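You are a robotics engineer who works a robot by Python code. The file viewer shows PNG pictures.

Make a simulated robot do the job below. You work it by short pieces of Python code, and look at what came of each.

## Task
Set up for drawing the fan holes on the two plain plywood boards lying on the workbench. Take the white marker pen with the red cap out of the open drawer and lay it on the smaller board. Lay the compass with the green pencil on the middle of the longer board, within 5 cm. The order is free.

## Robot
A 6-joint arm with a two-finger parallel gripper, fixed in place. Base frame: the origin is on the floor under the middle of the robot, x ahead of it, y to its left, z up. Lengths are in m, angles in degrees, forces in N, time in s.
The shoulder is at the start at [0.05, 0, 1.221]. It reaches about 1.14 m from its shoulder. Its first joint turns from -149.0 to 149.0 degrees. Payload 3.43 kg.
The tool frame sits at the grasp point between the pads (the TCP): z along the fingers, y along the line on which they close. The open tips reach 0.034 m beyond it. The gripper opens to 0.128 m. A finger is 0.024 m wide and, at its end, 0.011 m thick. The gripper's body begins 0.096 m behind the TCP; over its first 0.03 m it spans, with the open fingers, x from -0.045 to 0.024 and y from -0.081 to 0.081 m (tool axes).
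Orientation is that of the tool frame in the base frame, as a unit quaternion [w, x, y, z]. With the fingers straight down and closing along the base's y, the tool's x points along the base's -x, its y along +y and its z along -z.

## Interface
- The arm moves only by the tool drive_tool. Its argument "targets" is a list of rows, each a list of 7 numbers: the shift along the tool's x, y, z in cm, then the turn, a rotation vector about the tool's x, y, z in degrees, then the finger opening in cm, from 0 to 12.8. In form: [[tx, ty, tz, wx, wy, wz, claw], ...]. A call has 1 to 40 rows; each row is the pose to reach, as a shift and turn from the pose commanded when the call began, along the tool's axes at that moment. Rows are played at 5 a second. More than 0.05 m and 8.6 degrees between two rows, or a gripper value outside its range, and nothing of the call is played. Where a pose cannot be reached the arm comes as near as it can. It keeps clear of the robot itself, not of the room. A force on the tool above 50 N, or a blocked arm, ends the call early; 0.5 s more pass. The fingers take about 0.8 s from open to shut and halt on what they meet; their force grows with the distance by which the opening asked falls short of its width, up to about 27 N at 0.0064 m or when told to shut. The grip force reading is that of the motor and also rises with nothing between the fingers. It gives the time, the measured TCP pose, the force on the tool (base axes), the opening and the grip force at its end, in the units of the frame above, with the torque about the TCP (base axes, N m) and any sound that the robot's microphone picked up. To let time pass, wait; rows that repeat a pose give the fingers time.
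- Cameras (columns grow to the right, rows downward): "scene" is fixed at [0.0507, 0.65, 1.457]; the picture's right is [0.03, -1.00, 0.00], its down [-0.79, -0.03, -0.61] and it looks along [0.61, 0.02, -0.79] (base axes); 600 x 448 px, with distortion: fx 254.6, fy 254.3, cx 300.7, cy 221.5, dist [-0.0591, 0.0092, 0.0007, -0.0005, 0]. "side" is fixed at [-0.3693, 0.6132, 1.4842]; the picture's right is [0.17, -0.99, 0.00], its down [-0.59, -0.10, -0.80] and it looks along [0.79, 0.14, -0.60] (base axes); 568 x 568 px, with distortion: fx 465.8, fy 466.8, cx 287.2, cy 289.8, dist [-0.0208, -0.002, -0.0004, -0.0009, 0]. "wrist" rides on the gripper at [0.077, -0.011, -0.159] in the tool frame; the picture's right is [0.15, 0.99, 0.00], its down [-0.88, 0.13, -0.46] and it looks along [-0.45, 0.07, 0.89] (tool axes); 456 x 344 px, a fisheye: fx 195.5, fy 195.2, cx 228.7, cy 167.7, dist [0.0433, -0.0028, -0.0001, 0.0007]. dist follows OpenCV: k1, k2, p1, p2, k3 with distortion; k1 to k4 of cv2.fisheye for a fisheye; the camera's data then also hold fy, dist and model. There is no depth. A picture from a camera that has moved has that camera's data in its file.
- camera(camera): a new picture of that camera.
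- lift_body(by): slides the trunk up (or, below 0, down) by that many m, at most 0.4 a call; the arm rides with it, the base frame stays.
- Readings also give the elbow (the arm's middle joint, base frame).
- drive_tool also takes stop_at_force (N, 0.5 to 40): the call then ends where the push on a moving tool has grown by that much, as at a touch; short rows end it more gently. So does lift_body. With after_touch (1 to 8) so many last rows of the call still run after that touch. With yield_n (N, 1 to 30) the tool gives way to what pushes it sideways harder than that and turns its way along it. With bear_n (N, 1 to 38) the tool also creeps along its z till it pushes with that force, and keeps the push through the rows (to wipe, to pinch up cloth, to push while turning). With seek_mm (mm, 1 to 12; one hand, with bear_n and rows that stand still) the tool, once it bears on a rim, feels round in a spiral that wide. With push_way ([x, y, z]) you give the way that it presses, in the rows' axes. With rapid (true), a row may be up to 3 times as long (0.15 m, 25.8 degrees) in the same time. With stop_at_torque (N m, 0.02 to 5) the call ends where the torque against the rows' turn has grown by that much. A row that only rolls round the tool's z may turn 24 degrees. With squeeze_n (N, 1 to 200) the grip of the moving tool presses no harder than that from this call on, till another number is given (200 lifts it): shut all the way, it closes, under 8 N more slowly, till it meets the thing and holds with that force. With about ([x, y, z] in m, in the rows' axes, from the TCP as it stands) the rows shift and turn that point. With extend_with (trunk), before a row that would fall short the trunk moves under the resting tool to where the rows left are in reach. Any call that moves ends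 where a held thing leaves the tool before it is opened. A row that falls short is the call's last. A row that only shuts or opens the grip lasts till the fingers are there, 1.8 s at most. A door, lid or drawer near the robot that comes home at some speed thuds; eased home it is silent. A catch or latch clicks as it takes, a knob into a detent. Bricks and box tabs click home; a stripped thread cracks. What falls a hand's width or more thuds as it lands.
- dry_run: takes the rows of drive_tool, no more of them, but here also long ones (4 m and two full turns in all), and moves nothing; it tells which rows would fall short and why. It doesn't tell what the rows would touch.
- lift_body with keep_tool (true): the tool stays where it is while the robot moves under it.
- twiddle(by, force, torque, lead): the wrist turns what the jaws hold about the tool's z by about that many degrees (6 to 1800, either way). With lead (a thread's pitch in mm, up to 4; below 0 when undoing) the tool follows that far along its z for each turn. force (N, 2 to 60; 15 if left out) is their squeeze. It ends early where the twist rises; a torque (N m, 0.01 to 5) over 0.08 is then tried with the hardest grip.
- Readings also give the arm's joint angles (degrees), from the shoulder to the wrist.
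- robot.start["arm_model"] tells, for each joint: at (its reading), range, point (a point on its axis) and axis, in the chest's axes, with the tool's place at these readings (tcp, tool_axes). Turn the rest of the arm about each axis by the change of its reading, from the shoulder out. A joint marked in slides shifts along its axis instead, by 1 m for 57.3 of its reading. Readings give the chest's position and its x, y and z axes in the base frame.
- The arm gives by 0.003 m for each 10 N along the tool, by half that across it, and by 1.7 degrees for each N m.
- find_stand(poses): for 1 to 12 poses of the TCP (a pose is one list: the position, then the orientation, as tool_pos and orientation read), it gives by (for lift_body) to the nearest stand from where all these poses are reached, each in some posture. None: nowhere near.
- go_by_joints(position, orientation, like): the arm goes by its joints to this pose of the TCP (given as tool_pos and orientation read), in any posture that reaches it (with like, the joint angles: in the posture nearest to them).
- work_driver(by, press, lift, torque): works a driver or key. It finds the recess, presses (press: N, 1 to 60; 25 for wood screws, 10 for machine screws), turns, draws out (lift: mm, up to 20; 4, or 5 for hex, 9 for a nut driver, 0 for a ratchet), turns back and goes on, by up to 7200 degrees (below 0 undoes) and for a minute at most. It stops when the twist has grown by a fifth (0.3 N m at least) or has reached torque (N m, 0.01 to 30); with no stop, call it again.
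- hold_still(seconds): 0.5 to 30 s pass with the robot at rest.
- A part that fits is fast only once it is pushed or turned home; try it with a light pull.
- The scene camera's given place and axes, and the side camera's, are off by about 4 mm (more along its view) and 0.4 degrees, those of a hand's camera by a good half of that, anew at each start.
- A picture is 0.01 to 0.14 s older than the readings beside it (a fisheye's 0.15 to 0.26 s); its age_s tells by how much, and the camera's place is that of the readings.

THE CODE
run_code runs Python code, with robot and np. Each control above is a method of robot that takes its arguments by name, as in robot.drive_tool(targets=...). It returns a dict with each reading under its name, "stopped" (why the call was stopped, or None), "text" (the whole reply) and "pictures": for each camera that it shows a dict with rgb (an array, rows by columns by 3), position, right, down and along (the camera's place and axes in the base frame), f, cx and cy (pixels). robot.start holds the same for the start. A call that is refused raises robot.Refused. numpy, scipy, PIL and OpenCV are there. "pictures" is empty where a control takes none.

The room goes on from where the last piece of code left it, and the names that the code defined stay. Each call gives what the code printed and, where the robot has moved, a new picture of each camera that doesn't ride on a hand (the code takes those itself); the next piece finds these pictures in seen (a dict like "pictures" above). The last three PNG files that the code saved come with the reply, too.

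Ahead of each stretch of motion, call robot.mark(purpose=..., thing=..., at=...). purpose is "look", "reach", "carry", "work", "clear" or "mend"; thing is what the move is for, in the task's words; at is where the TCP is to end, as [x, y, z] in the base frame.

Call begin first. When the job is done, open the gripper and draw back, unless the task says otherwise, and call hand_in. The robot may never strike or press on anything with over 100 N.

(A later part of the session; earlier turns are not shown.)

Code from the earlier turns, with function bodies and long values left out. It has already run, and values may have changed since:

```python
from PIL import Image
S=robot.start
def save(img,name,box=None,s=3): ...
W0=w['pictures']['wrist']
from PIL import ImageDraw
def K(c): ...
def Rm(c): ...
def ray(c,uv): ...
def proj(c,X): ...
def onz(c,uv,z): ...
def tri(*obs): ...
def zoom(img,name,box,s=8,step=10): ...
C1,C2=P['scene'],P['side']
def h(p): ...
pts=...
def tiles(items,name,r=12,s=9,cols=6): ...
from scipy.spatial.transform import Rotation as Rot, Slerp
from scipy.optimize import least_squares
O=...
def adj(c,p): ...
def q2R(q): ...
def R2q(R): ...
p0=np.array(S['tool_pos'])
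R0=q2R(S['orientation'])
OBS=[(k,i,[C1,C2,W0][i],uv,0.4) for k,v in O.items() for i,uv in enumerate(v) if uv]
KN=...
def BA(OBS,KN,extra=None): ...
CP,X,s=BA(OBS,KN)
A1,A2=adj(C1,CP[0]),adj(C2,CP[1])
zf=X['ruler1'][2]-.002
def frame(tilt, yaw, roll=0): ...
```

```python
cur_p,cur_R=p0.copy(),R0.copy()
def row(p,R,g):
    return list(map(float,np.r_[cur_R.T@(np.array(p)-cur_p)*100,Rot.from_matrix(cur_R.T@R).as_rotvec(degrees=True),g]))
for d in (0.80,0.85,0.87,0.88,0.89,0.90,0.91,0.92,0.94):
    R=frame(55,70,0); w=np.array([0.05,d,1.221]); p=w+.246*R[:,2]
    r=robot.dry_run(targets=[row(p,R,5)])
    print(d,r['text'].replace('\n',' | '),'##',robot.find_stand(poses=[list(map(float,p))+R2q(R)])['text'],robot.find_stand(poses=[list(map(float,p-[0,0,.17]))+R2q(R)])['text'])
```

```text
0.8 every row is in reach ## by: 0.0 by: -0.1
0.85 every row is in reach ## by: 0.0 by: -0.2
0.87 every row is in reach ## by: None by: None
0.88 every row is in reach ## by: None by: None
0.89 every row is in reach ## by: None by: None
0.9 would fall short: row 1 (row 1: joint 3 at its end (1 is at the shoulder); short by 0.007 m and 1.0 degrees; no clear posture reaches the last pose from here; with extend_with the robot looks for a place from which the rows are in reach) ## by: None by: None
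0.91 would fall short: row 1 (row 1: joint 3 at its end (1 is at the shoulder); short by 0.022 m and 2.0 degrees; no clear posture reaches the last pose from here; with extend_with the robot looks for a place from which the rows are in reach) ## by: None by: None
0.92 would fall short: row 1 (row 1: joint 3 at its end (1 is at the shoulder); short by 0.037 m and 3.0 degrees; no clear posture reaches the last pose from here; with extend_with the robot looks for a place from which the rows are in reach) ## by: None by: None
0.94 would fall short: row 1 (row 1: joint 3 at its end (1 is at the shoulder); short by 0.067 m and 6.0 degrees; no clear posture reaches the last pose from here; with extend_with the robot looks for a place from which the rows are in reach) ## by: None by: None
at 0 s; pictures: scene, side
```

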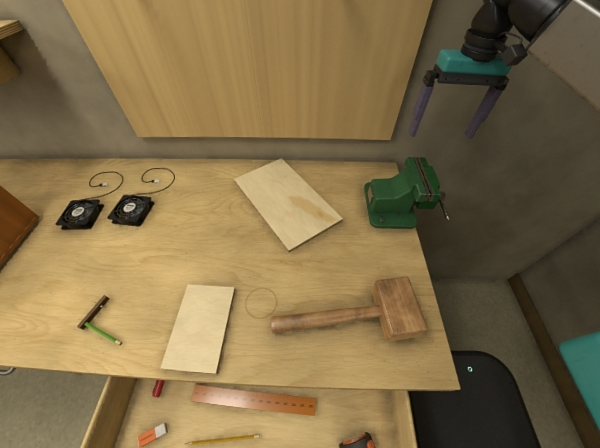

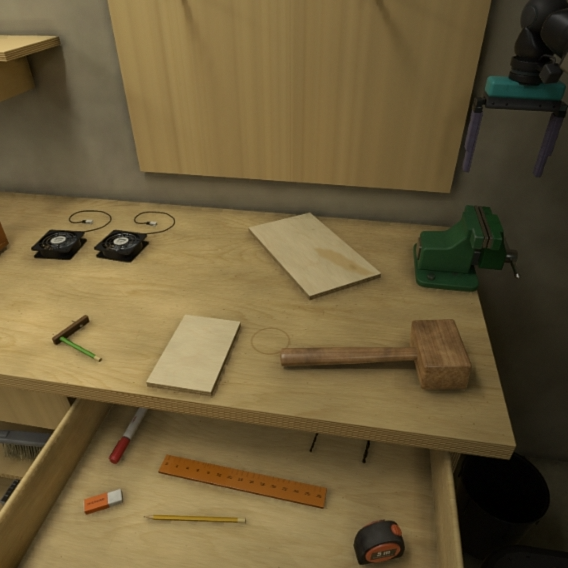

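```python
M=S['arm_model']; AT=np.array(M['at']); PT=np.array(M['point']); AX=np.array(M['axis'])
def fk(q,zs):
    R=np.eye(3);t=np.zeros(3)
    for i in range(7):
        if i==2: continue
        d=q[i]-AT[i]; a=AX[i]/np.linalg.norm(AX[i])
        if M['slides'][i]: t=t+R@a*d/57.3
        else:
            Ri=Rot.from_rotvec(a*np.radians(d)).as_matrix(); t=t+R@(PT[i]-Ri@PT[i]); R=R@Ri
    return R@np.array(M['tcp'])+t+[0,0,zs],Rot.from_matrix(R@np.array(M['tool_axes']).T).as_matrix()
def ik(p,R,zs,q0):
    def f(q):
        a,b=fk(q,zs); return np.r_[(a-p)*100,Rot.from_matrix(b.T@R).as_rotvec()*30,q[2]]
    return least_squares(f,np.array(q0,float)).x
FL=np.diag([-1.,-1,1])
def fr(t,y,r=0): return frame(t,y,r)@FL     # camera on the upper side
def boxp(lo,hi,n=6):
    return np.array(np.meshgrid(*[np.linspace(a,b,n) for a,b in zip(lo,hi)])).reshape(3,-1).T
def handpts(g):
    return {'fing':np.r_[boxp([-.012,g/2,-.096],[.012,g/2+.013,.034],8),boxp([-.012,-g/2-.013,-.096],[.012,-g/2,.034],8)],
     'body':boxp([-.045,-.078,-.16],[.026,.078,-.096],8),'cam':boxp([.055,-.035,-.195],[.11,.012,-.145]),'wr':boxp([-.055,-.055,-.3],[.055,.055,-.16])}
OB={'top':([.089,.35,.86],[.76,2,.9]),'rail':([.125,.35,.83],[.76,2,.86]),'wallL':([-.3,1.072,.7],[.5,1.09,.835]),'floor':([-.3,.38,.7],[.5,1.09,.726]),'vise':([.45,.24,.9],[.64,.49,1.07]),'cab':([.68,.35,1.0],[.8,1.25,2]),'mallet':([.15,.4,.9],[.3,.5,.97]),'sb':([.104,.813,.9],[.282,.927,.9105])}
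def clear(p,R,g,th=.06):
    out={}
    for a,Pn in handpts(g).items():
        Y=p+Pn@R.T
        for b,(lo,hi) in OB.items():
            d=np.linalg.norm(np.maximum(0,np.maximum(np.array(lo)-Y,Y-np.array(hi))),axis=1).min()
            if d<th: out[a+'-'+b]=round(float(d),3)
    return out
Rg=fr(60,33,2); pg=np.array([.134,1.004,.738])-.034*Rg[:,2]
qg=ik(pg,Rg,1.0,[-98,83,0,21,-60,-65,-96]); print(qg,clear(pg,Rg,.06),np.linalg.norm(pg-.246*Rg[:,2]-[.05,0,1.0]))
print(robot.dry_run(targets=[row(pg+[0,0,.221],Rg,6)])['text'])
pp=np.array([.035,.985,.80+.22])-.034*Rg[:,2]
qp=ik(pp,Rg,1.2212,qg); print(qp,clear(pp,Rg,.06))
for dz in (.05,.1,.15,.22): print(dz,clear(pp-[0,0,dz],Rg,.06))
q0=np.array(S['joint angles'])
for u in np.linspace(0,1,11):
    p,R=fk(q0+(qp-q0)*u,1.2212); print(round(u,1),p,clear(p,R,.1))
print('vise top',tri((A1,h((831,315))),(A2,h((952,412))),(adj(W0,CP[2]),h((478,289)))))
print('drawer seen to', onz(A2,(300,567),.726), 'right wall',onz(A2,h((915,1130)),.83),onz(A1,h((822,890)),.83))
print('edge',[onz(A1,uv,.9005) for uv in [(60,370.3),(110,375),(160,379.3)]],[onz(A2,uv,.9005) for uv in [(50,381),(120,391)]])
o,d=ray(A2,(120,404)); print('lower edge',o+d*(.089-o[0])/d[0])
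```

```text
[-97.6671  82.0513  -0.      20.8626 -60.3434 -63.141  -94.1966] {'fing-top': 0.052, 'fing-rail': 0.047, 'fing-wallL': 0.029, 'fing-floor': 0.0, 'body-top': 0.027, 'body-rail': 0.031, 'body-wallL': 0.059, 'body-floor': 0.035, 'cam-top': 0.036, 'cam-sb': 0.046, 'wr-top': 0.04, 'wr-floor': 0.059, 'wr-sb': 0.058} 0.8841162451572754
would fall short: row 1 (row 1: joint 6 at its end (1 is at the shoulder); short by 0.289 m and 53.0 degrees; no clear posture reaches the last pose from here; it does with the tool turned by [7.0, 4.0, 13.0] degrees about the base axes; with extend_with the robot looks for a place from which the rows are in reach)
[-104.2664   85.9846    0.       20.51    -59.6047  -70.7906  -94.3241] {}
0.05 {}
0.1 {'fing-top': 0.036, 'fing-sb': 0.051}
0.15 {'fing-top': 0.025, 'fing-wallL': 0.06, 'fing-sb': 0.052}
0.22 {'fing-top': 0.057, 'fing-wallL': 0.048}
0.0 [0.5916 0.3356 1.1483] {'fing-vise': 0.044, 'body-cab': 0.044, 'wr-cab': 0.034}
0.1 [0.5862 0.4025 1.1333] {'fing-vise': 0.023, 'fing-cab': 0.06, 'body-cab': 0.035, 'wr-cab': 0.038}
0.2 [0.5715 0.4726 1.1194] {'fing-vise': 0.012, 'fing-cab': 0.055, 'body-cab': 0.044}
0.3 [0.5465 0.545  1.1067] {'fing-vise': 0.024}
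0.4 [0.5099 0.6184 1.0953] {}
0.5 [0.4608 0.6913 1.0848] {}
0.6 [0.3983 0.7618 1.0752] {}
0.7 [0.3218 0.8275 1.066 ] {}
0.8 [0.2313 0.8857 1.0569] {}
0.9 [0.1272 0.9337 1.0474] {}
1.0 [0.0106 0.9685 1.037 ] {}
vise top (array([0.618 , 0.3575, 1.0251]), [0.0006, 0.0015, 0.001])
drawer seen to [-0.0559  0.6442  0.726 ] right wall [-0.0617  0.4343  0.83  ] [-0.0004  0.4385  0.83  ]
edge [array([0.0891, 1.1373, 0.9005]), array([0.0884, 1.0291, 0.9005]), array([0.0877, 0.9258, 0.9005])] [array([0.0876, 1.0921, 0.9005]), array([0.0879, 0.9664, 0.9005])]
lower edge [0.089  0.9751 0.865 ]
at 0 s; pictures: scene, side
```

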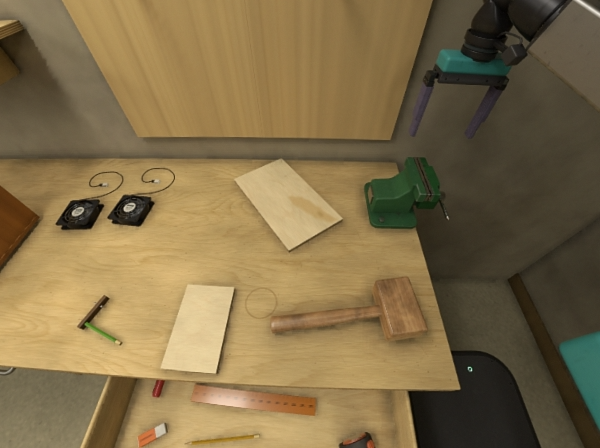

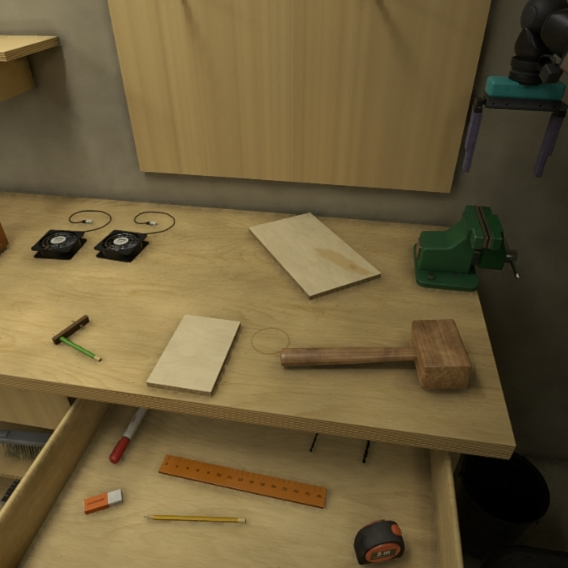

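```python
OB['vise']=([.45,.24,.9],[.64,.49,1.03])
def ease(n,a=.2):
    t=np.linspace(0,1,2001); v=np.minimum(1,np.minimum(t,1-t)/a); v=v*v*(3-2*v)*.9+.1; s=np.cumsum(v); s=(s-s[0])/(s[-1]-s[0])
    return np.interp(np.arange(1,n+1)/n,t,s)
path1=[]
for u in ease(26):
    uu=np.full(7,u); uu[1]=u**1.3; uu[3]=u**1.4
    p,R=fk(q0+(qp-q0)*uu,1.2212); path1.append((p,R,12.8+(6-12.8)*u))
def steps(path):
    a=[(cur_p,cur_R,0)]+path
    return max(np.linalg.norm(x[0]-y[0]) for x,y in zip(a,a[1:])),max(np.degrees(Rot.from_matrix(x[1].T@y[1]).magnitude()) for x,y in zip(a,a[1:]))
print(steps(path1))
for p,R,g in path1: print(p,np.round(row(p,R,g),1),clear(p,R,g/100))
ext=[(pp+(pg+[0,0,.22]-pp)*u,Rg,6) for u in (.33,.66,1)]
print(robot.dry_run(targets=[row(*a) for a in path1+ext])['text'])
print('cab',tri((A1,h((275,273))),(A2,h((281,343)))),tri((A1,h((781,279))),(A2,h((900,385)))))
```

```text
(np.float64(0.055192881723771244), np.float64(10.353305192310039))
[0.5906 0.339  1.1481] [ 0.2  0.5 -0.   0.  -0.4 -1.2 12.8] {'body-cab': 0.045, 'wr-cab': 0.036}
[0.5888 0.3468 1.1473] [ 0.4  1.2  0.1  0.5 -1.1 -3.7 12.7] {'body-cab': 0.049, 'wr-cab': 0.04}
[0.5854 0.3613 1.1456] [ 0.7  2.7  0.2  1.4 -2.4 -8.2 12.5] {'body-cab': 0.051, 'wr-cab': 0.044}
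[0.5803 0.3833 1.1428] [  1.2   4.9   0.5   2.9  -4.2 -15.   12.3] {'body-cab': 0.05, 'wr-cab': 0.045}
[0.5734 0.4111 1.1392] [  1.9   7.7   0.9   4.8  -6.3 -23.3  11.9] {'body-cab': 0.047, 'wr-cab': 0.055}
[0.565  0.4412 1.1352] [  2.8  10.7   1.2   7.1  -8.3 -32.1  11.6] {'fing-vise': 0.059, 'body-cab': 0.053}
[0.5551 0.4723 1.1312] [  3.8  13.8   1.6   9.5 -10.3 -41.1  11.3] {'fing-vise': 0.056}
[0.5434 0.5041 1.1272] [  4.9  17.    2.   12.1 -12.2 -50.   11. ] {}
[0.5299 0.5366 1.1232] [  6.3  20.2   2.4  14.9 -14.  -59.1  10.7] {}
[0.5142 0.5697 1.1192] [  7.9  23.5   2.8  17.9 -15.8 -68.1  10.4] {}
[0.4961 0.6032 1.115 ] [  9.7  26.9   3.2  21.2 -17.5 -77.2  10. ] {}
[0.4756 0.637  1.1108] [ 11.8  30.2   3.6  24.8 -19.1 -86.3   9.7] {}
[0.4523 0.6708 1.1065] [ 14.1  33.6   4.1  28.6 -20.7 -95.3   9.4] {}
[0.4261 0.7046 1.102 ] [  16.7   37.     4.5   32.7  -22.2 -104.3    9.1] {}
[0.397  0.738  1.0972] [  19.6   40.3    5.    37.3  -23.6 -113.2    8.8] {}
[0.3648 0.7708 1.0922] [  22.9   43.6    5.5   42.2  -25.1 -122.     8.4] {}
[0.3293 0.8027 1.0868] [  26.4   46.8    6.    47.6  -26.4 -130.6    8.1] {}
[0.2906 0.8334 1.081 ] [  30.3   49.8    6.6   53.5  -27.7 -139.1    7.8] {}
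[0.2486 0.8626 1.0747] [  34.5   52.8    7.2   60.1  -29.  -147.2    7.5] {}
[0.2033 0.89   1.0679] [  39.    55.5    7.9   67.3  -30.2 -154.9    7.2] {}
[0.1547 0.9151 1.0604] [ 43.9  58.    8.6 -74.1  30.8 159.4   6.8] {}
[0.1057 0.9366 1.0527] [ 48.8  60.1   9.4 -74.2  28.6 149.2   6.5] {}
[0.0638 0.9521 1.0459] [ 53.   61.7  10.1 -74.4  26.8 140.9   6.3] {}
[0.0344 0.9616 1.041 ] [ 55.9  62.6  10.6 -74.5  25.7 135.2   6.1] {}
[0.0181 0.9664 1.0383] [ 57.6  63.1  10.8 -74.6  25.1 132.1   6. ] {}
[0.0106 0.9685 1.037 ] [ 58.3  63.3  11.  -74.6  24.8 130.7   6. ] {}
would fall short: row 21, 22, 23, 24, 25, 26, 27, 28, 29 (row 21: joint 3 at its end (1 is at the shoulder); short by 0.05 m and 310.0 degrees; no clear posture reaches the last pose from here; it does with the tool turned by [7.0, 4.0, 13.0] degrees about the base axes; with extend_with the robot looks for a place from which the rows are in reach)
cab (array([0.7382, 1.2031, 0.9974]), [0.0017, 0.0017]) (array([0.7361, 0.3973, 1.0004]), [0.0003, 0.0003])
at 0 s; pictures: scene, side
```

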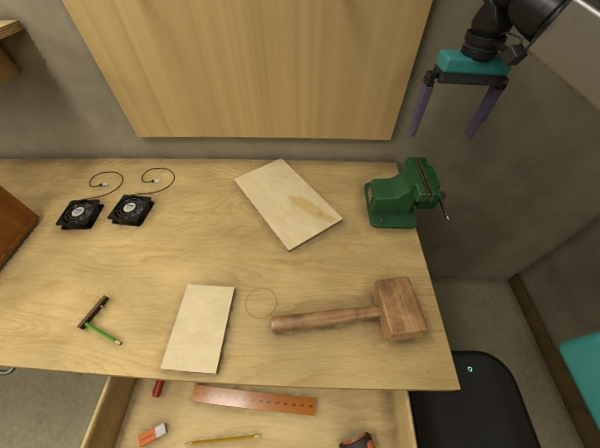

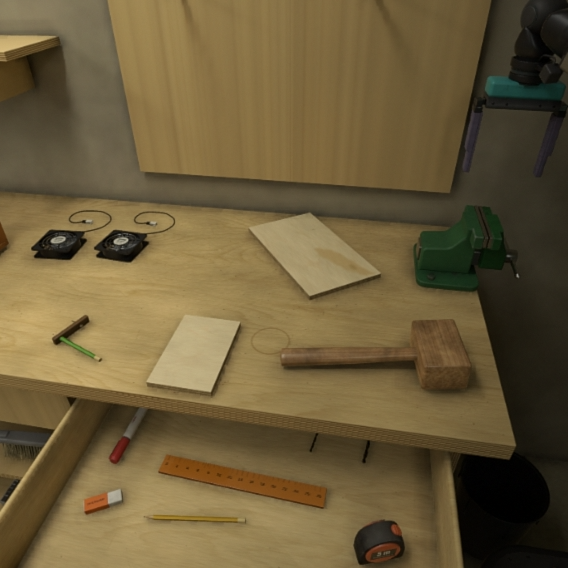

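```python
OB['cab']=([.735,.39,1.0],[.8,1.21,2])
def rows(path):
    out=[];prev=np.zeros(3)
    for p,R,g in path:
        r=np.array(row(p,R,g)); v=r[3:6]; n=np.linalg.norm(v)
        if n>90:
            v2=v*(n-360)/n
            if np.linalg.norm(v2-prev)<np.linalg.norm(v-prev): r[3:6]=v2
        prev=r[3:6].copy(); out.append([float(x) for x in r])
    return out
path1=[]
for u in ease(34,.15):
    uu=np.full(7,u); uu[1]=u**1.3; uu[3]=u**1.4
    p,R=fk(q0+(qp-q0)*uu,1.2212); path1.append((p,R,12.8+(6-12.8)*u))
rr=np.array(rows(path1)); print(steps(path1),np.linalg.norm(np.diff(rr[:,3:6],axis=0),axis=1).max())
print(robot.dry_run(targets=rows(path1+ext))['text'])
```

```text
(np.float64(0.04114921469858024), np.float64(7.529485000823951)) 8.067539652118239
would fall short: row 29, 30, 31, 32, 33, 34, 35, 36, 37 (row 29: the arm would meet the robot's body; short by 0.031 m and 6.0 degrees; no clear posture reaches the last pose from here; it does with the tool turned by [7.0, 4.0, 13.0] degrees about the base axes; with extend_with the robot looks for a place from which the rows are in reach)
at 0 s; pictures: scene, side
```

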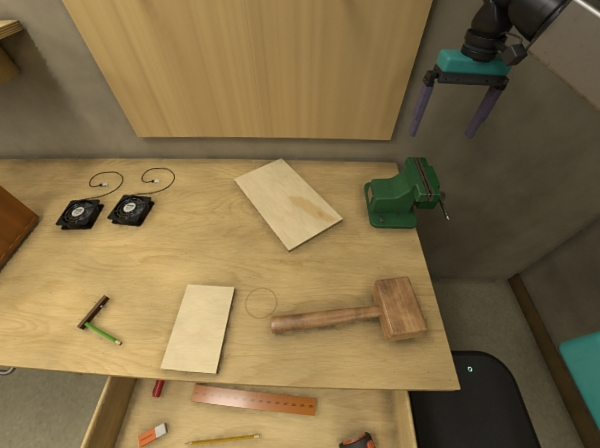

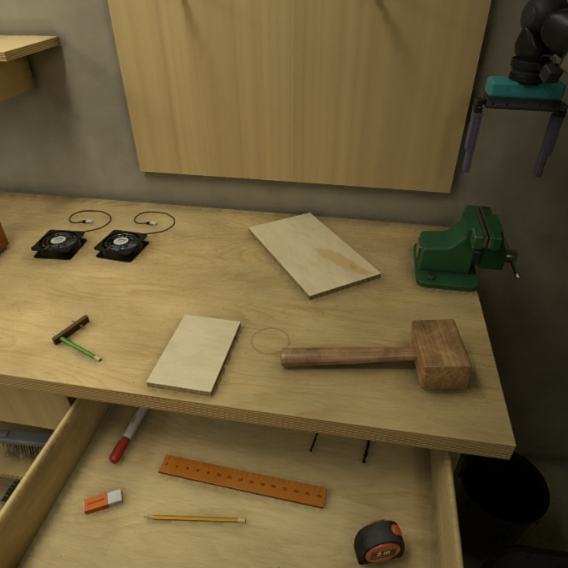

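```python
def okq(q,n=5):
    path=[(*fk(q0+(np.array(q)-q0)*u,1.2212),6) for u in np.linspace(0,1,n+1)[1:]]
    t=robot.dry_run(targets=rows(path))['text']; return t.startswith('every'),t
import time; t0=time.time()
for q2,q4 in [(86,20.5),(82,21.3),(90,21),(75,21),(68,21),(98,21),(86,14)]:
    lo,hi=88,112
    for _ in range(6):
        m=(lo+hi)/2
        ok,t=okq([-m,q2,0,q4,-40,-60,0])
        if ok: lo=m
        else: hi=m; tt=t
    print(q2,q4,lo,hi,tt[:110],round(time.time()-t0))
```

```text
86 20.5 95.875 96.25 would fall short: row 5 (row 5: the arm would meet the robot's body; short by 0.01 m and 1.0 degrees; no clear 2
82 21.3 95.875 96.25 would fall short: row 5 (row 5: the arm would meet the robot's body; short by 0.01 m and 1.0 degrees; no clear 4
90 21 95.875 96.25 would fall short: row 5 (row 5: the arm would meet the robot's body; short by 0.01 m and 1.0 degrees; no clear 5
75 21 95.875 96.25 would fall short: row 5 (row 5: the arm would meet the robot's body; short by 0.01 m and 1.0 degrees; no clear 7
68 21 95.875 96.25 would fall short: row 5 (row 5: the arm would meet the robot's body; short by 0.01 m and 1.0 degrees; no clear 9
98 21 95.875 96.25 would fall short: row 5 (row 5: the arm would meet the robot's body; short by 0.01 m and 1.0 degrees; no clear 10
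86 14 95.875 96.25 would fall short: row 5 (row 5: the arm would meet the robot's body; short by 0.008 m and 1.0 degrees; no clea 12
at 0 s; pictures: scene, side
```

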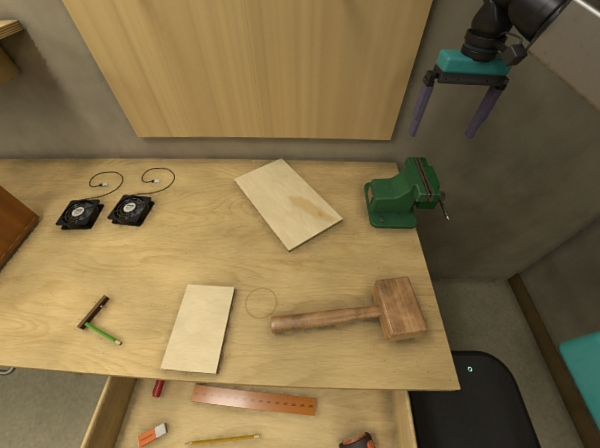

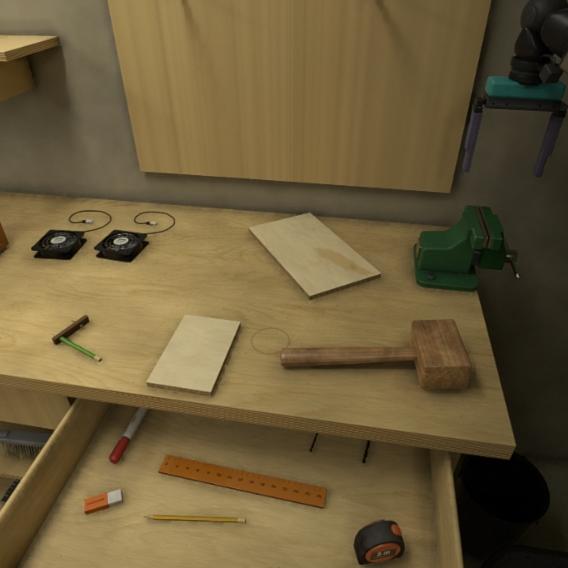

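```python
def overlay(c,name,box,s,boxes,p,R,pts=None):
    im=Image.fromarray(np.clip((c['rgb']/255.)**.7*255,0,255).astype('uint8')).crop(box); im=im.resize((im.width*s,im.height*s),Image.BICUBIC); d=ImageDraw.Draw(im)
    for lo,hi in boxes:
        V=boxp(lo,hi,2)
        for i in range(8):
            for j in range(i):
                if (V[i]!=V[j]).sum()==1:
                    L=V[i]+np.linspace(0,1,8)[:,None]*(V[j]-V[i]); uv=(proj(c,p+L@R.T)-box[:2]+.5)*s
                    d.line([tuple(a) for a in uv],fill='yellow')
    if pts is not None:
        for a in (proj(c,pts)-box[:2]+.5)*s: d.ellipse([a[0]-2,a[1]-2,a[0]+2,a[1]+2],fill='cyan')
    im.save(name)
def fb(g): return [([-.012,g/2,-.096],[.012,g/2+.011,.034]),([-.012,-g/2-.011,-.096],[.012,-g/2,.034])]
HB=[([-.016,-.066,-.115],[.016,.066,-.096]),([-.045,-.062,-.15],[.024,.062,-.118])]
overlay(A1,'a.png',(395,0,560,150),7,HB+fb(.128),p0,R0,[W0['position']])
overlay(A2,'b.png',(440,0,568,190),6,HB+fb(.128),p0,R0,[W0['position']])
overlay(adj(W0,CP[2]),'c.png',(0,80,456,344),3,HB+fb(.128),p0,R0)
for zs in (1.2,1.05,.95):
    p,R=fk([-100,88,0,15,-40,-60,0],zs); print(zs,robot.find_stand(poses=[list(map(float,p))+R2q(R)])['text'])
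for m in (96,96.5,97,98): print(m,okq([-m,86,0,20,-40,-60,0])[1][:110])
for e in (21.4,21.6,21.8,22,22.5): print(e,okq([-90,86,0,e,-40,-60,0])[1][:130],.660+(e-8.03)/57.3)
```

```text
1.2 by: None
1.05 by: None
0.95 by: None
96 would fall short: row 5 (row 5: the arm would meet the robot's body; short by 0.004 m and 0.0 degrees; no clea
96.5 would fall short: row 5 (row 5: the arm would meet the robot's body; short by 0.013 m and 2.0 degrees; no clea
97 would fall short: row 5 (row 5: the arm would meet the robot's body; short by 0.024 m and 3.0 degrees; no clea
98 would fall short: row 5 (row 5: the arm would meet the robot's body; short by 0.042 m and 5.0 degrees; no clea
21.4 every row is in reach 0.8933333333333333
21.6 every row is in reach 0.896823734729494
21.8 would fall short: row 5 (row 5: joint 3 at its end (1 is at the shoulder); short by 0.008 m and 1.0 degrees; no clear posture reac 0.9003141361256546
22 would fall short: row 5 (row 5: joint 3 at its end (1 is at the shoulder); short by 0.02 m and 2.0 degrees; no clear posture reach 0.9038045375218151
22.5 would fall short: row 5 (row 5: joint 3 at its end (1 is at the shoulder); short by 0.051 m and 6.0 degrees; no clear posture reac 0.9125305410122164
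at 0 s; pictures: scene, side, a.png, b.png, c.png
```

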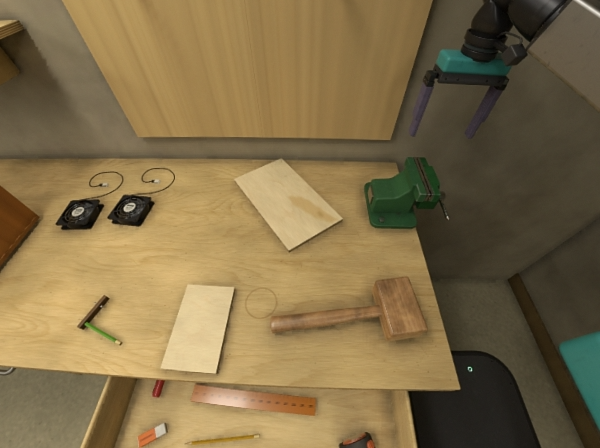

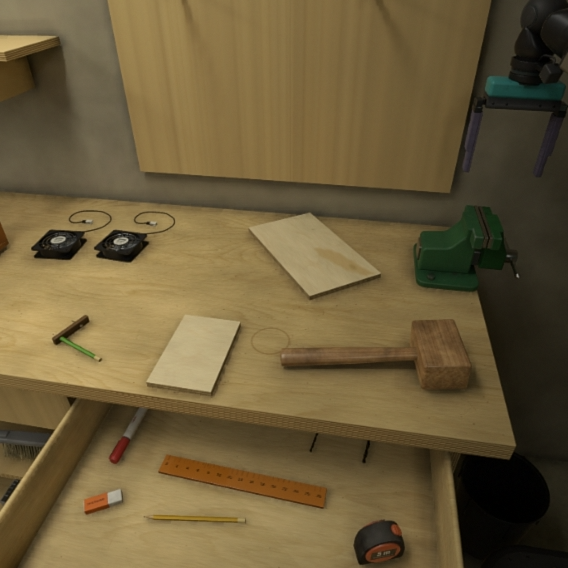

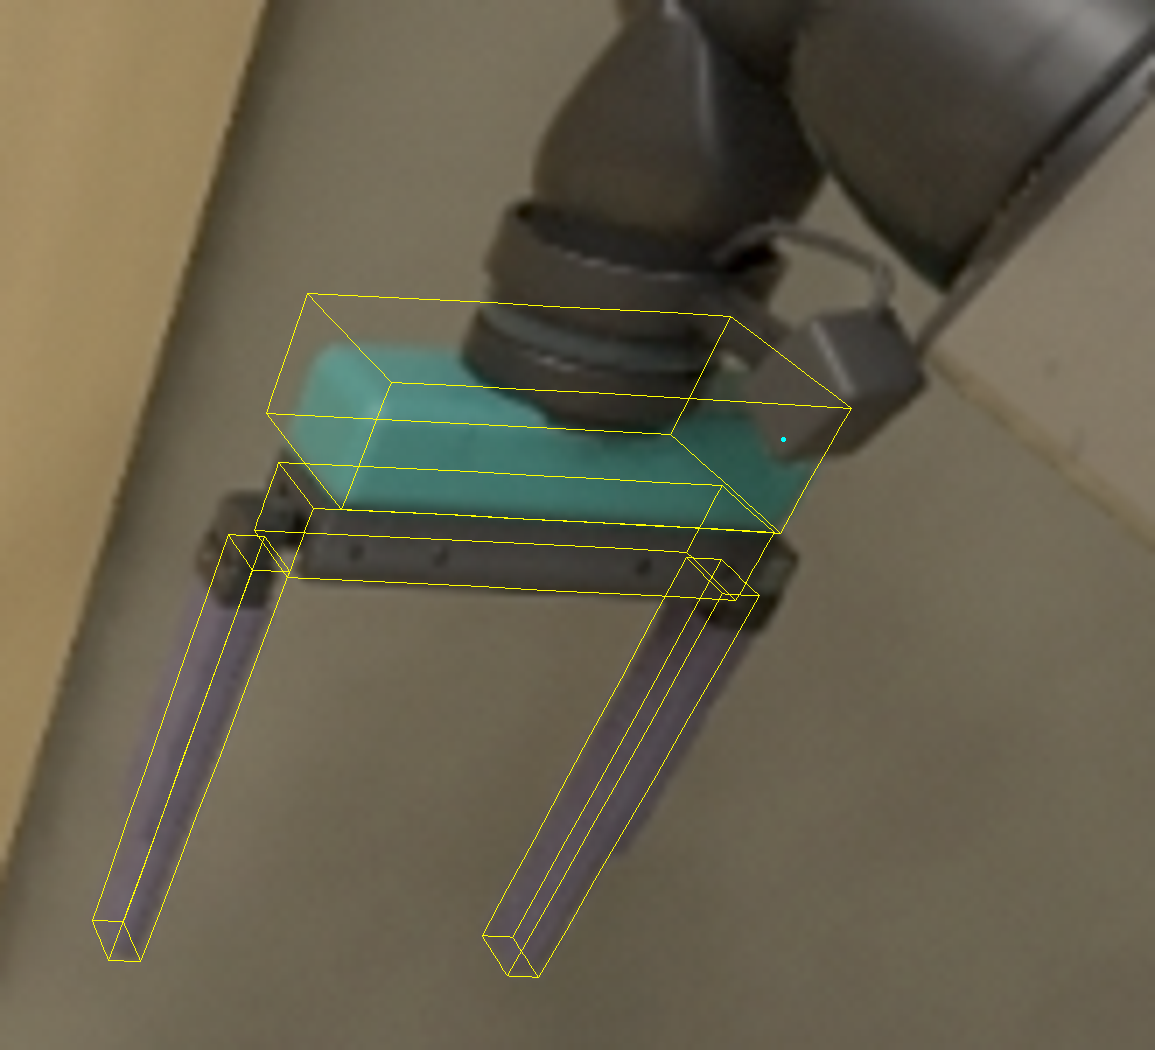

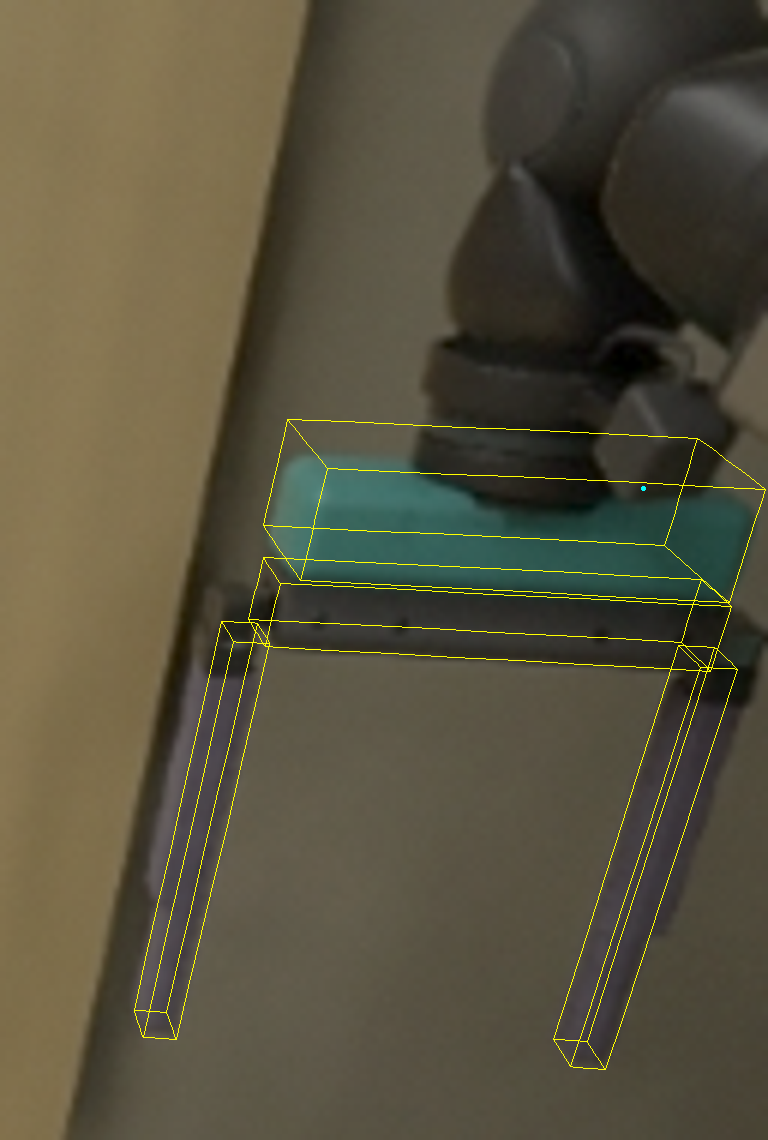

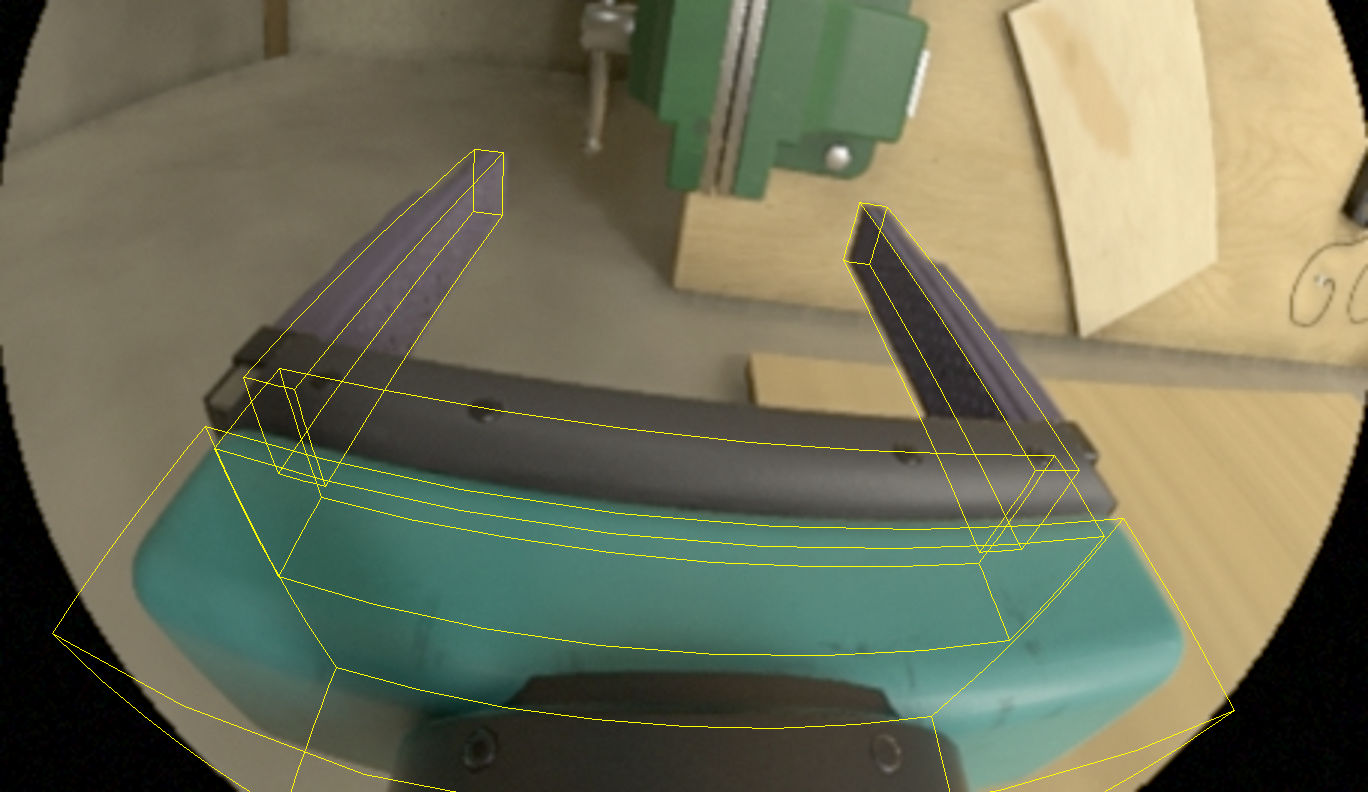

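```python
def cyl(r,z0,z1,n=6): return np.array([[r*np.cos(a),r*np.sin(a),z] for a in np.linspace(0,6.283,20) for z in np.linspace(z0,z1,n)])
CAMR=R0.T@Rm(W0); CAMP=R0.T@(W0['position']-p0)
HP={'body':boxp([-.045,-.063,-.145],[.024,.063,-.096],12),'cam':CAMP+boxp([-.015,-.015,-.003],[.015,.015,.03])@CAMR.T,'wr':np.r_[cyl(.04,-.143,-.2),cyl(.055,-.21,-.3)]}
def handpts(g):
    d=dict(HP); d['fing']=np.r_[boxp([-.012,g/2,-.096],[.012,g/2+.011,.034],6),boxp([-.012,-g/2-.011,-.096],[.012,-g/2,.034],6),boxp([-.016,-g/2-.018,-.115],[.016,g/2+.018,-.09],4)]; return d
OB['top']=([.088,.35,.865],[.76,2,.9]); OB['rail']=([.125,.35,.835],[.76,2,.865])
def aim(tip,psi,zs,q1=95.4,L=.893):
    # hand whose wrist sits at first-joint angle q1 and arm length L, finger tips at tip, closing line across azimuth psi
    tip=np.array(tip,float); sh=np.array([.05,0,zs]); a=np.radians(q1)
    from scipy.optimize import brentq
    W=lambda e: sh+L*np.array([np.cos(a)*np.cos(e),np.sin(a)*np.cos(e),np.sin(e)])
    e=brentq(lambda e:np.linalg.norm(tip-W(e))-.28,np.arcsin((tip[2]+.06-zs)/L),.6)
    z=(tip-W(e))/.28; m=np.array([np.cos(np.radians(psi)),np.sin(np.radians(psi)),0]); y=np.cross(z,m); y/=np.linalg.norm(y)
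    R=np.stack([np.cross(y,z),y,z],1); return tip-.034*z,R
for yt in (1.0,.985,.97):
  for xt in (.10,.11,.12):
    for psi in (15,22,30):
        p,R=aim([xt,yt,.738],psi,1.05)
        print(yt,xt,psi,'roll %.1f tilt %.1f'%(np.degrees(np.arcsin(-R[2,1])),np.degrees(np.arcsin(R[:,2]@[np.cos(np.radians(psi)),np.sin(np.radians(psi)),0]))),{k:v for k,v in clear(p,R,.06,.04).items() if 'floor' not in k})
```

```text
1.0 0.1 15 roll 19.6 tilt 34.6 {'body-top': 0.03, 'cam-top': 0.003, 'cam-sb': 0.013, 'wr-top': 0.037, 'fing-top': 0.039, 'fing-wallL': 0.034}
1.0 0.1 22 roll 14.8 tilt 36.7 {'body-top': 0.022, 'cam-top': 0.007, 'cam-sb': 0.021, 'wr-top': 0.037, 'fing-top': 0.032, 'fing-wallL': 0.033}
1.0 0.1 30 roll 8.8 tilt 38.3 {'body-top': 0.012, 'body-rail': 0.038, 'cam-top': 0.011, 'cam-sb': 0.035, 'wr-top': 0.037, 'fing-top': 0.025, 'fing-wallL': 0.033}
1.0 0.11 15 roll 19.8 tilt 37.1 {'body-top': 0.029, 'cam-top': 0.001, 'cam-sb': 0.01, 'wr-top': 0.034, 'fing-top': 0.037, 'fing-wallL': 0.035}
1.0 0.11 22 roll 14.5 tilt 39.2 {'body-top': 0.02, 'cam-top': 0.005, 'cam-sb': 0.018, 'wr-top': 0.035, 'fing-top': 0.03, 'fing-wallL': 0.033}
1.0 0.11 30 roll 8.0 tilt 40.7 {'body-top': 0.01, 'body-rail': 0.034, 'cam-top': 0.009, 'cam-sb': 0.032, 'wr-top': 0.034, 'fing-top': 0.023, 'fing-wallL': 0.033}
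1.0 0.12 15 roll 20.1 tilt 39.6 {'body-top': 0.027, 'cam-top': 0.0, 'cam-sb': 0.007, 'wr-top': 0.032, 'fing-top': 0.035, 'fing-wallL': 0.035}
1.0 0.12 22 roll 14.3 tilt 41.7 {'body-top': 0.019, 'body-rail': 0.035, 'cam-top': 0.003, 'cam-sb': 0.015, 'wr-top': 0.032, 'fing-top': 0.029, 'fing-wallL': 0.034}
1.0 0.12 30 roll 7.1 tilt 43.2 {'body-top': 0.008, 'body-rail': 0.029, 'cam-top': 0.007, 'cam-sb': 0.03, 'wr-top': 0.032, 'fing-top': 0.021, 'fing-rail': 0.038, 'fing-wallL': 0.033}
0.985 0.1 15 roll 15.5 tilt 33.6 {'body-top': 0.026, 'cam-top': 0.007, 'cam-sb': 0.012, 'wr-top': 0.037, 'fing-top': 0.035}
0.985 0.1 22 roll 10.8 tilt 35.2 {'body-top': 0.017, 'cam-top': 0.011, 'cam-sb': 0.02, 'wr-top': 0.038, 'fing-top': 0.028}
0.985 0.1 30 roll 5.1 tilt 36.3 {'body-top': 0.008, 'body-rail': 0.038, 'body-sb': 0.04, 'cam-top': 0.014, 'cam-sb': 0.033, 'wr-top': 0.037, 'fing-top': 0.022}
0.985 0.11 15 roll 15.4 tilt 36.1 {'body-top': 0.024, 'cam-top': 0.006, 'cam-sb': 0.009, 'wr-top': 0.034, 'fing-top': 0.033}
0.985 0.11 22 roll 10.3 tilt 37.6 {'body-top': 0.015, 'body-rail': 0.04, 'cam-top': 0.009, 'cam-sb': 0.018, 'wr-top': 0.035, 'fing-top': 0.026}
0.985 0.11 30 roll 4.1 tilt 38.6 {'body-top': 0.006, 'body-rail': 0.033, 'body-sb': 0.038, 'cam-top': 0.012, 'cam-sb': 0.031, 'wr-top': 0.034, 'fing-top': 0.019}
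0.985 0.12 15 roll 15.5 tilt 38.6 {'body-top': 0.022, 'cam-top': 0.003, 'cam-sb': 0.007, 'wr-top': 0.032, 'fing-top': 0.031}
0.985 0.12 22 roll 9.9 tilt 40.1 {'body-top': 0.013, 'body-rail': 0.035, 'cam-top': 0.007, 'cam-sb': 0.015, 'wr-top': 0.032, 'fing-top': 0.024}
0.985 0.12 30 roll 3.1 tilt 41.0 {'body-top': 0.004, 'body-rail': 0.029, 'body-sb': 0.037, 'cam-top': 0.01, 'cam-sb': 0.029, 'wr-top': 0.032, 'fing-top': 0.016, 'fing-rail': 0.036}
0.97 0.1 15 roll 11.5 tilt 32.6 {'body-top': 0.022, 'cam-top': 0.011, 'cam-sb': 0.012, 'wr-top': 0.037, 'fing-top': 0.032}
0.97 0.1 22 roll 7.0 tilt 33.8 {'body-top': 0.014, 'cam-top': 0.013, 'cam-sb': 0.019, 'wr-top': 0.038, 'fing-top': 0.025}
0.97 0.1 30 roll 1.6 tilt 34.4 {'body-top': 0.005, 'body-rail': 0.038, 'body-sb': 0.036, 'cam-top': 0.016, 'cam-sb': 0.031, 'wr-top': 0.037, 'fing-top': 0.019}
0.97 0.11 15 roll 11.4 tilt 35.0 {'body-top': 0.019, 'cam-top': 0.01, 'cam-sb': 0.01, 'wr-top': 0.034, 'fing-top': 0.029}
0.97 0.11 22 roll 6.4 tilt 36.1 {'body-top': 0.011, 'body-rail': 0.04, 'cam-top': 0.012, 'cam-sb': 0.016, 'wr-top': 0.035, 'fing-top': 0.022}
0.97 0.11 30 roll 0.5 tilt 36.6 {'body-top': 0.002, 'body-rail': 0.033, 'body-sb': 0.034, 'cam-top': 0.014, 'cam-sb': 0.029, 'wr-top': 0.034, 'fing-top': 0.016, 'fing-rail': 0.038}
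0.97 0.12 15 roll 11.2 tilt 37.5 {'body-top': 0.017, 'cam-top': 0.007, 'cam-sb': 0.007, 'wr-top': 0.032, 'fing-top': 0.027}
0.97 0.12 22 roll 5.8 tilt 38.6 {'body-top': 0.008, 'body-rail': 0.035, 'cam-top': 0.01, 'cam-sb': 0.014, 'wr-top': 0.032, 'fing-top': 0.02, 'fing-rail': 0.04}
0.97 0.12 30 roll -0.6 tilt 38.9 {'body-top': 0.0, 'body-rail': 0.029, 'body-sb': 0.032, 'cam-top': 0.012, 'cam-sb': 0.027, 'wr-top': 0.032, 'fing-top': 0.013, 'fing-rail': 0.034}
at 0 s; pictures: none, as the robot has not moved
```

```python
def dbox(Y,b): lo,hi=OB[b]; return np.linalg.norm(np.maximum(0,np.maximum(np.array(lo)-Y,Y-np.array(hi))),axis=1).min()
for xt in (.10,.11,.12):
  for psi in (15,20,25):
    p,R=aim([xt,.985,.738],psi,1.05); R=R@FL
    print(xt,psi,[round(dbox(p+boxp([-.045,-w,-.136],[0,w,-.096],12)@R.T,'top'),3) for w in (.01,.02,.03,.045)])
def campts(p,R,hw,a,b): return p+(CAMP+boxp([-hw,-hw,a],[hw,hw,b],2)@CAMR.T)@R.T
overlay(A1,'a.png',(480,20,550,85),12,[([-.013,-.013,-.028],[.013,.013,0])],W0['position'],Rm(W0))
overlay(A2,'b.png',(510,40,568,100),12,[([-.013,-.013,-.028],[.013,.013,0])],W0['position'],Rm(W0))
HP['cam']=CAMP+boxp([-.014,-.014,-.03],[.014,.014,.002])@CAMR.T
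for yt in (.995,.985):
  for xt in (.10,.11,.12,.13):
    for psi in (18,22,26):
        p,R=aim([xt,yt,.738],psi,1.04,95.5,.894)
        print(yt,xt,psi,'roll %.1f'%(np.degrees(np.arcsin(-R[2,1]))),{k:v for k,v in clear(p,R,.06,.035).items() if 'floor' not in k})
```

```text
0.1 15 [np.float64(0.01), np.float64(0.008), np.float64(0.007), np.float64(0.006)]
0.1 20 [np.float64(0.01), np.float64(0.007), np.float64(0.005), np.float64(0.002)]
0.1 25 [np.float64(0.011), np.float64(0.007), np.float64(0.003), np.float64(0.0)]
0.11 15 [np.float64(0.006), np.float64(0.005), np.float64(0.005), np.float64(0.004)]
0.11 20 [np.float64(0.006), np.float64(0.004), np.float64(0.003), np.float64(0.0)]
0.11 25 [np.float64(0.007), np.float64(0.003), np.float64(0.0), np.float64(0.0)]
0.12 15 [np.float64(0.003), np.float64(0.003), np.float64(0.003), np.float64(0.002)]
0.12 20 [np.float64(0.003), np.float64(0.002), np.float64(0.001), np.float64(0.0)]
0.12 25 [np.float64(0.003), np.float64(0.0), np.float64(0.0), np.float64(0.0)]
0.995 0.1 18 roll 15.7 {'body-top': 0.026, 'cam-top': 0.034, 'cam-sb': 0.03}
0.995 0.1 22 roll 12.9 {'body-top': 0.021, 'cam-sb': 0.034, 'fing-top': 0.031}
0.995 0.1 26 roll 10.0 {'body-top': 0.016, 'fing-top': 0.028}
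0.995 0.11 18 roll 15.6 {'body-top': 0.024, 'cam-top': 0.032, 'cam-sb': 0.028, 'fing-top': 0.033}
0.995 0.11 22 roll 12.5 {'body-top': 0.018, 'cam-top': 0.034, 'cam-sb': 0.032, 'fing-top': 0.029}
0.995 0.11 26 roll 9.3 {'body-top': 0.014, 'fing-top': 0.025}
0.995 0.12 18 roll 15.5 {'body-top': 0.022, 'cam-top': 0.029, 'cam-sb': 0.025, 'wr-top': 0.033, 'fing-top': 0.032}
0.995 0.12 22 roll 12.1 {'body-top': 0.017, 'cam-top': 0.032, 'cam-sb': 0.03, 'wr-top': 0.033, 'fing-top': 0.027}
0.995 0.12 26 roll 8.6 {'body-top': 0.012, 'body-rail': 0.033, 'cam-top': 0.034, 'wr-top': 0.033, 'fing-top': 0.023}
0.995 0.13 18 roll 15.6 {'body-top': 0.022, 'cam-top': 0.026, 'cam-sb': 0.023, 'wr-top': 0.03, 'fing-top': 0.031}
0.995 0.13 22 roll 11.9 {'body-top': 0.016, 'body-rail': 0.031, 'cam-top': 0.029, 'cam-sb': 0.027, 'wr-top': 0.03, 'fing-top': 0.027}
0.995 0.13 26 roll 8.0 {'body-top': 0.011, 'body-rail': 0.028, 'cam-top': 0.031, 'cam-sb': 0.033, 'wr-top': 0.03, 'fing-top': 0.023}
0.985 0.1 18 roll 13.0 {'body-top': 0.023, 'cam-sb': 0.032, 'fing-top': 0.033}
0.985 0.1 22 roll 10.3 {'body-top': 0.018, 'fing-top': 0.029}
0.985 0.1 26 roll 7.4 {'body-top': 0.013, 'fing-top': 0.026}
0.985 0.11 18 roll 12.8 {'body-top': 0.02, 'cam-sb': 0.03, 'fing-top': 0.03}
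0.985 0.11 22 roll 9.7 {'body-top': 0.015, 'cam-sb': 0.034, 'fing-top': 0.026}
0.985 0.11 26 roll 6.6 {'body-top': 0.011, 'fing-top': 0.023}
0.985 0.12 18 roll 12.6 {'body-top': 0.019, 'cam-top': 0.033, 'cam-sb': 0.028, 'wr-top': 0.033, 'fing-top': 0.028}
0.985 0.12 22 roll 9.3 {'body-top': 0.013, 'cam-top': 0.035, 'cam-sb': 0.032, 'wr-top': 0.033, 'fing-top': 0.024}
0.985 0.12 26 roll 5.9 {'body-top': 0.009, 'body-rail': 0.033, 'wr-top': 0.033, 'fing-top': 0.021}
0.985 0.13 18 roll 12.4 {'body-top': 0.018, 'body-rail': 0.035, 'cam-top': 0.03, 'cam-sb': 0.026, 'wr-top': 0.03, 'fing-top': 0.027}
0.985 0.13 22 roll 8.8 {'body-top': 0.012, 'body-rail': 0.031, 'cam-top': 0.032, 'cam-sb': 0.029, 'wr-top': 0.03, 'fing-top': 0.023}
0.985 0.13 26 roll 5.1 {'body-top': 0.007, 'body-rail': 0.028, 'cam-top': 0.034, 'cam-sb': 0.035, 'wr-top': 0.03, 'fing-top': 0.019, 'fing-rail': 0.035}
at 0 s; pictures: a.png, b.png
```

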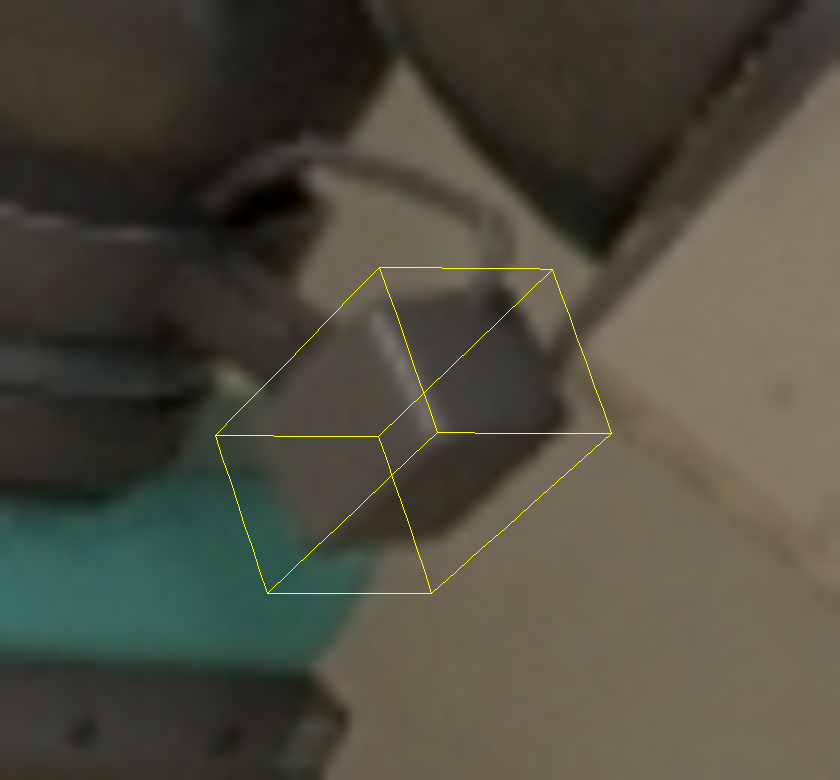

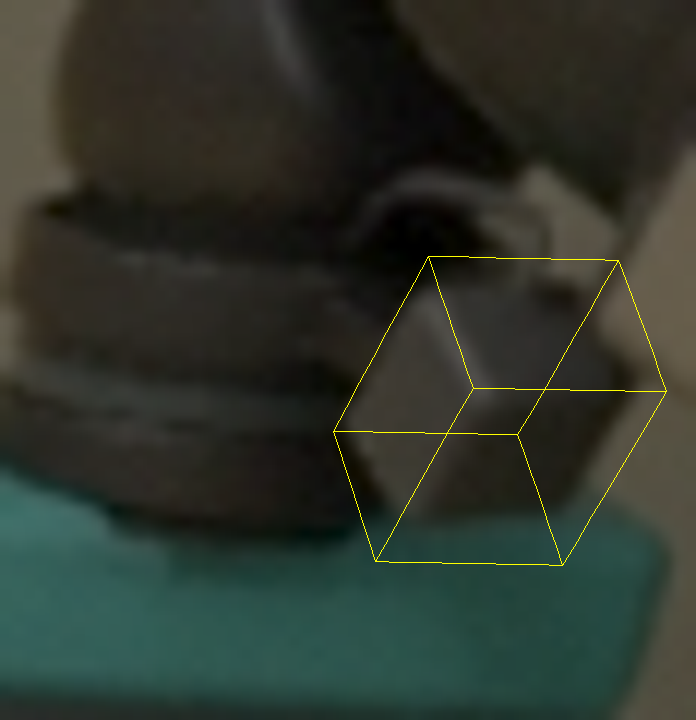

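```python
pE,RE=aim([.03,.985,.965],24,1.2212,95.2,.888)
qE=ik(pE,RE,1.2212,[-95,90,0,21,-15,-65,-100]); print(qE,[clear(pE-[0,0,d],RE,.06,.04) for d in (0,.06,.12,.18)])
path1=[]
for u in ease(34,.15):
    uu=np.full(7,u); uu[1]=u**1.8; uu[3]=u**1.3
    p,R=fk(q0+(qE-q0)*uu,1.2212); path1.append((p+(1-u)*(p0-fk(q0,1.2212)[0]),R,12.8+(6-12.8)*u))
rr=np.array(rows(path1)); print(steps(path1),np.linalg.norm(np.diff(rr[:,3:6],axis=0),axis=1).max())
cl=[clear(p,R,g/100,.045) for p,R,g in path1]; print([c for c in cl if c])
t=robot.dry_run(targets=rows(path1))['text']; print(t)
def drive(path,**kw):
    global cur_p,cur_R,last
    last=robot.drive_tool(targets=rows(path),**kw)
    if last['stopped']: cur_p,cur_R=np.array(last['tool_pos']),q2R(last['orientation'])
    else: cur_p,cur_R=np.array(path[-1][0]),path[-1][1]
    print(last['text']); print('stopped',last['stopped'],'err',np.array(last['tool_pos'])-path[-1][0],Rot.from_matrix(q2R(last['orientation'])@path[-1][1].T).as_rotvec(degrees=True))
    return last
def wrist(name='wrist.png'):
    c=robot.camera(camera='wrist')['pictures']['wrist']; save(c['rgb'],name,s=3); return c
if t.startswith('every') and not any(cl):
    robot.mark(purpose='reach',thing='white marker pen with the red cap',at=[0.118,0.982,0.762])
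    drive(path1); W1=wrist()
```

```text
[ -95.2106   89.8572    0.       21.0845  -15.2809  -70.0821 -103.439 ] [{}, {'fing-top': 0.031}, {'fing-top': 0.037}, {'body-top': 0.04}]
(np.float64(0.03796517952376349), np.float64(6.976430969472715)) 7.056706461304094
[]
every row is in reach
t: 7.3
tool_pos: [0.0203, 0.9727, 0.9977]
orientation: [-0.161, 0.959, 0.182, 0.143]
wrist_force: [-0.2, 0.0, 0.1]
wrist_torque: [-0.01, 0.02, -0.01]
gripper_width: 0.0619
gripper_force: 0.2
joint angles: [-95.3, 90.0, 0.0, 21.1, -15.4, -70.0, -103.4]
elbow: [-0.0248, 0.7858, 1.2199]
joints allow a turn about the tool's z of: [270.0, -60.0]
trunk travel left (down, up): [-0.696, 0.014]
chest position: [-0.0002, 0.0001, 1.2212]
chest axes: [[1.0, 0.0, 0.0002], [0.0, 1.0, 0.0], [-0.0002, 0.0, 1.0]]
stopped None err [-0.0024 -0.0001  0.0018] [ 0.0725 -0.0438  0.1353]
at 7 s; pictures: scene, side, wrist.png
```

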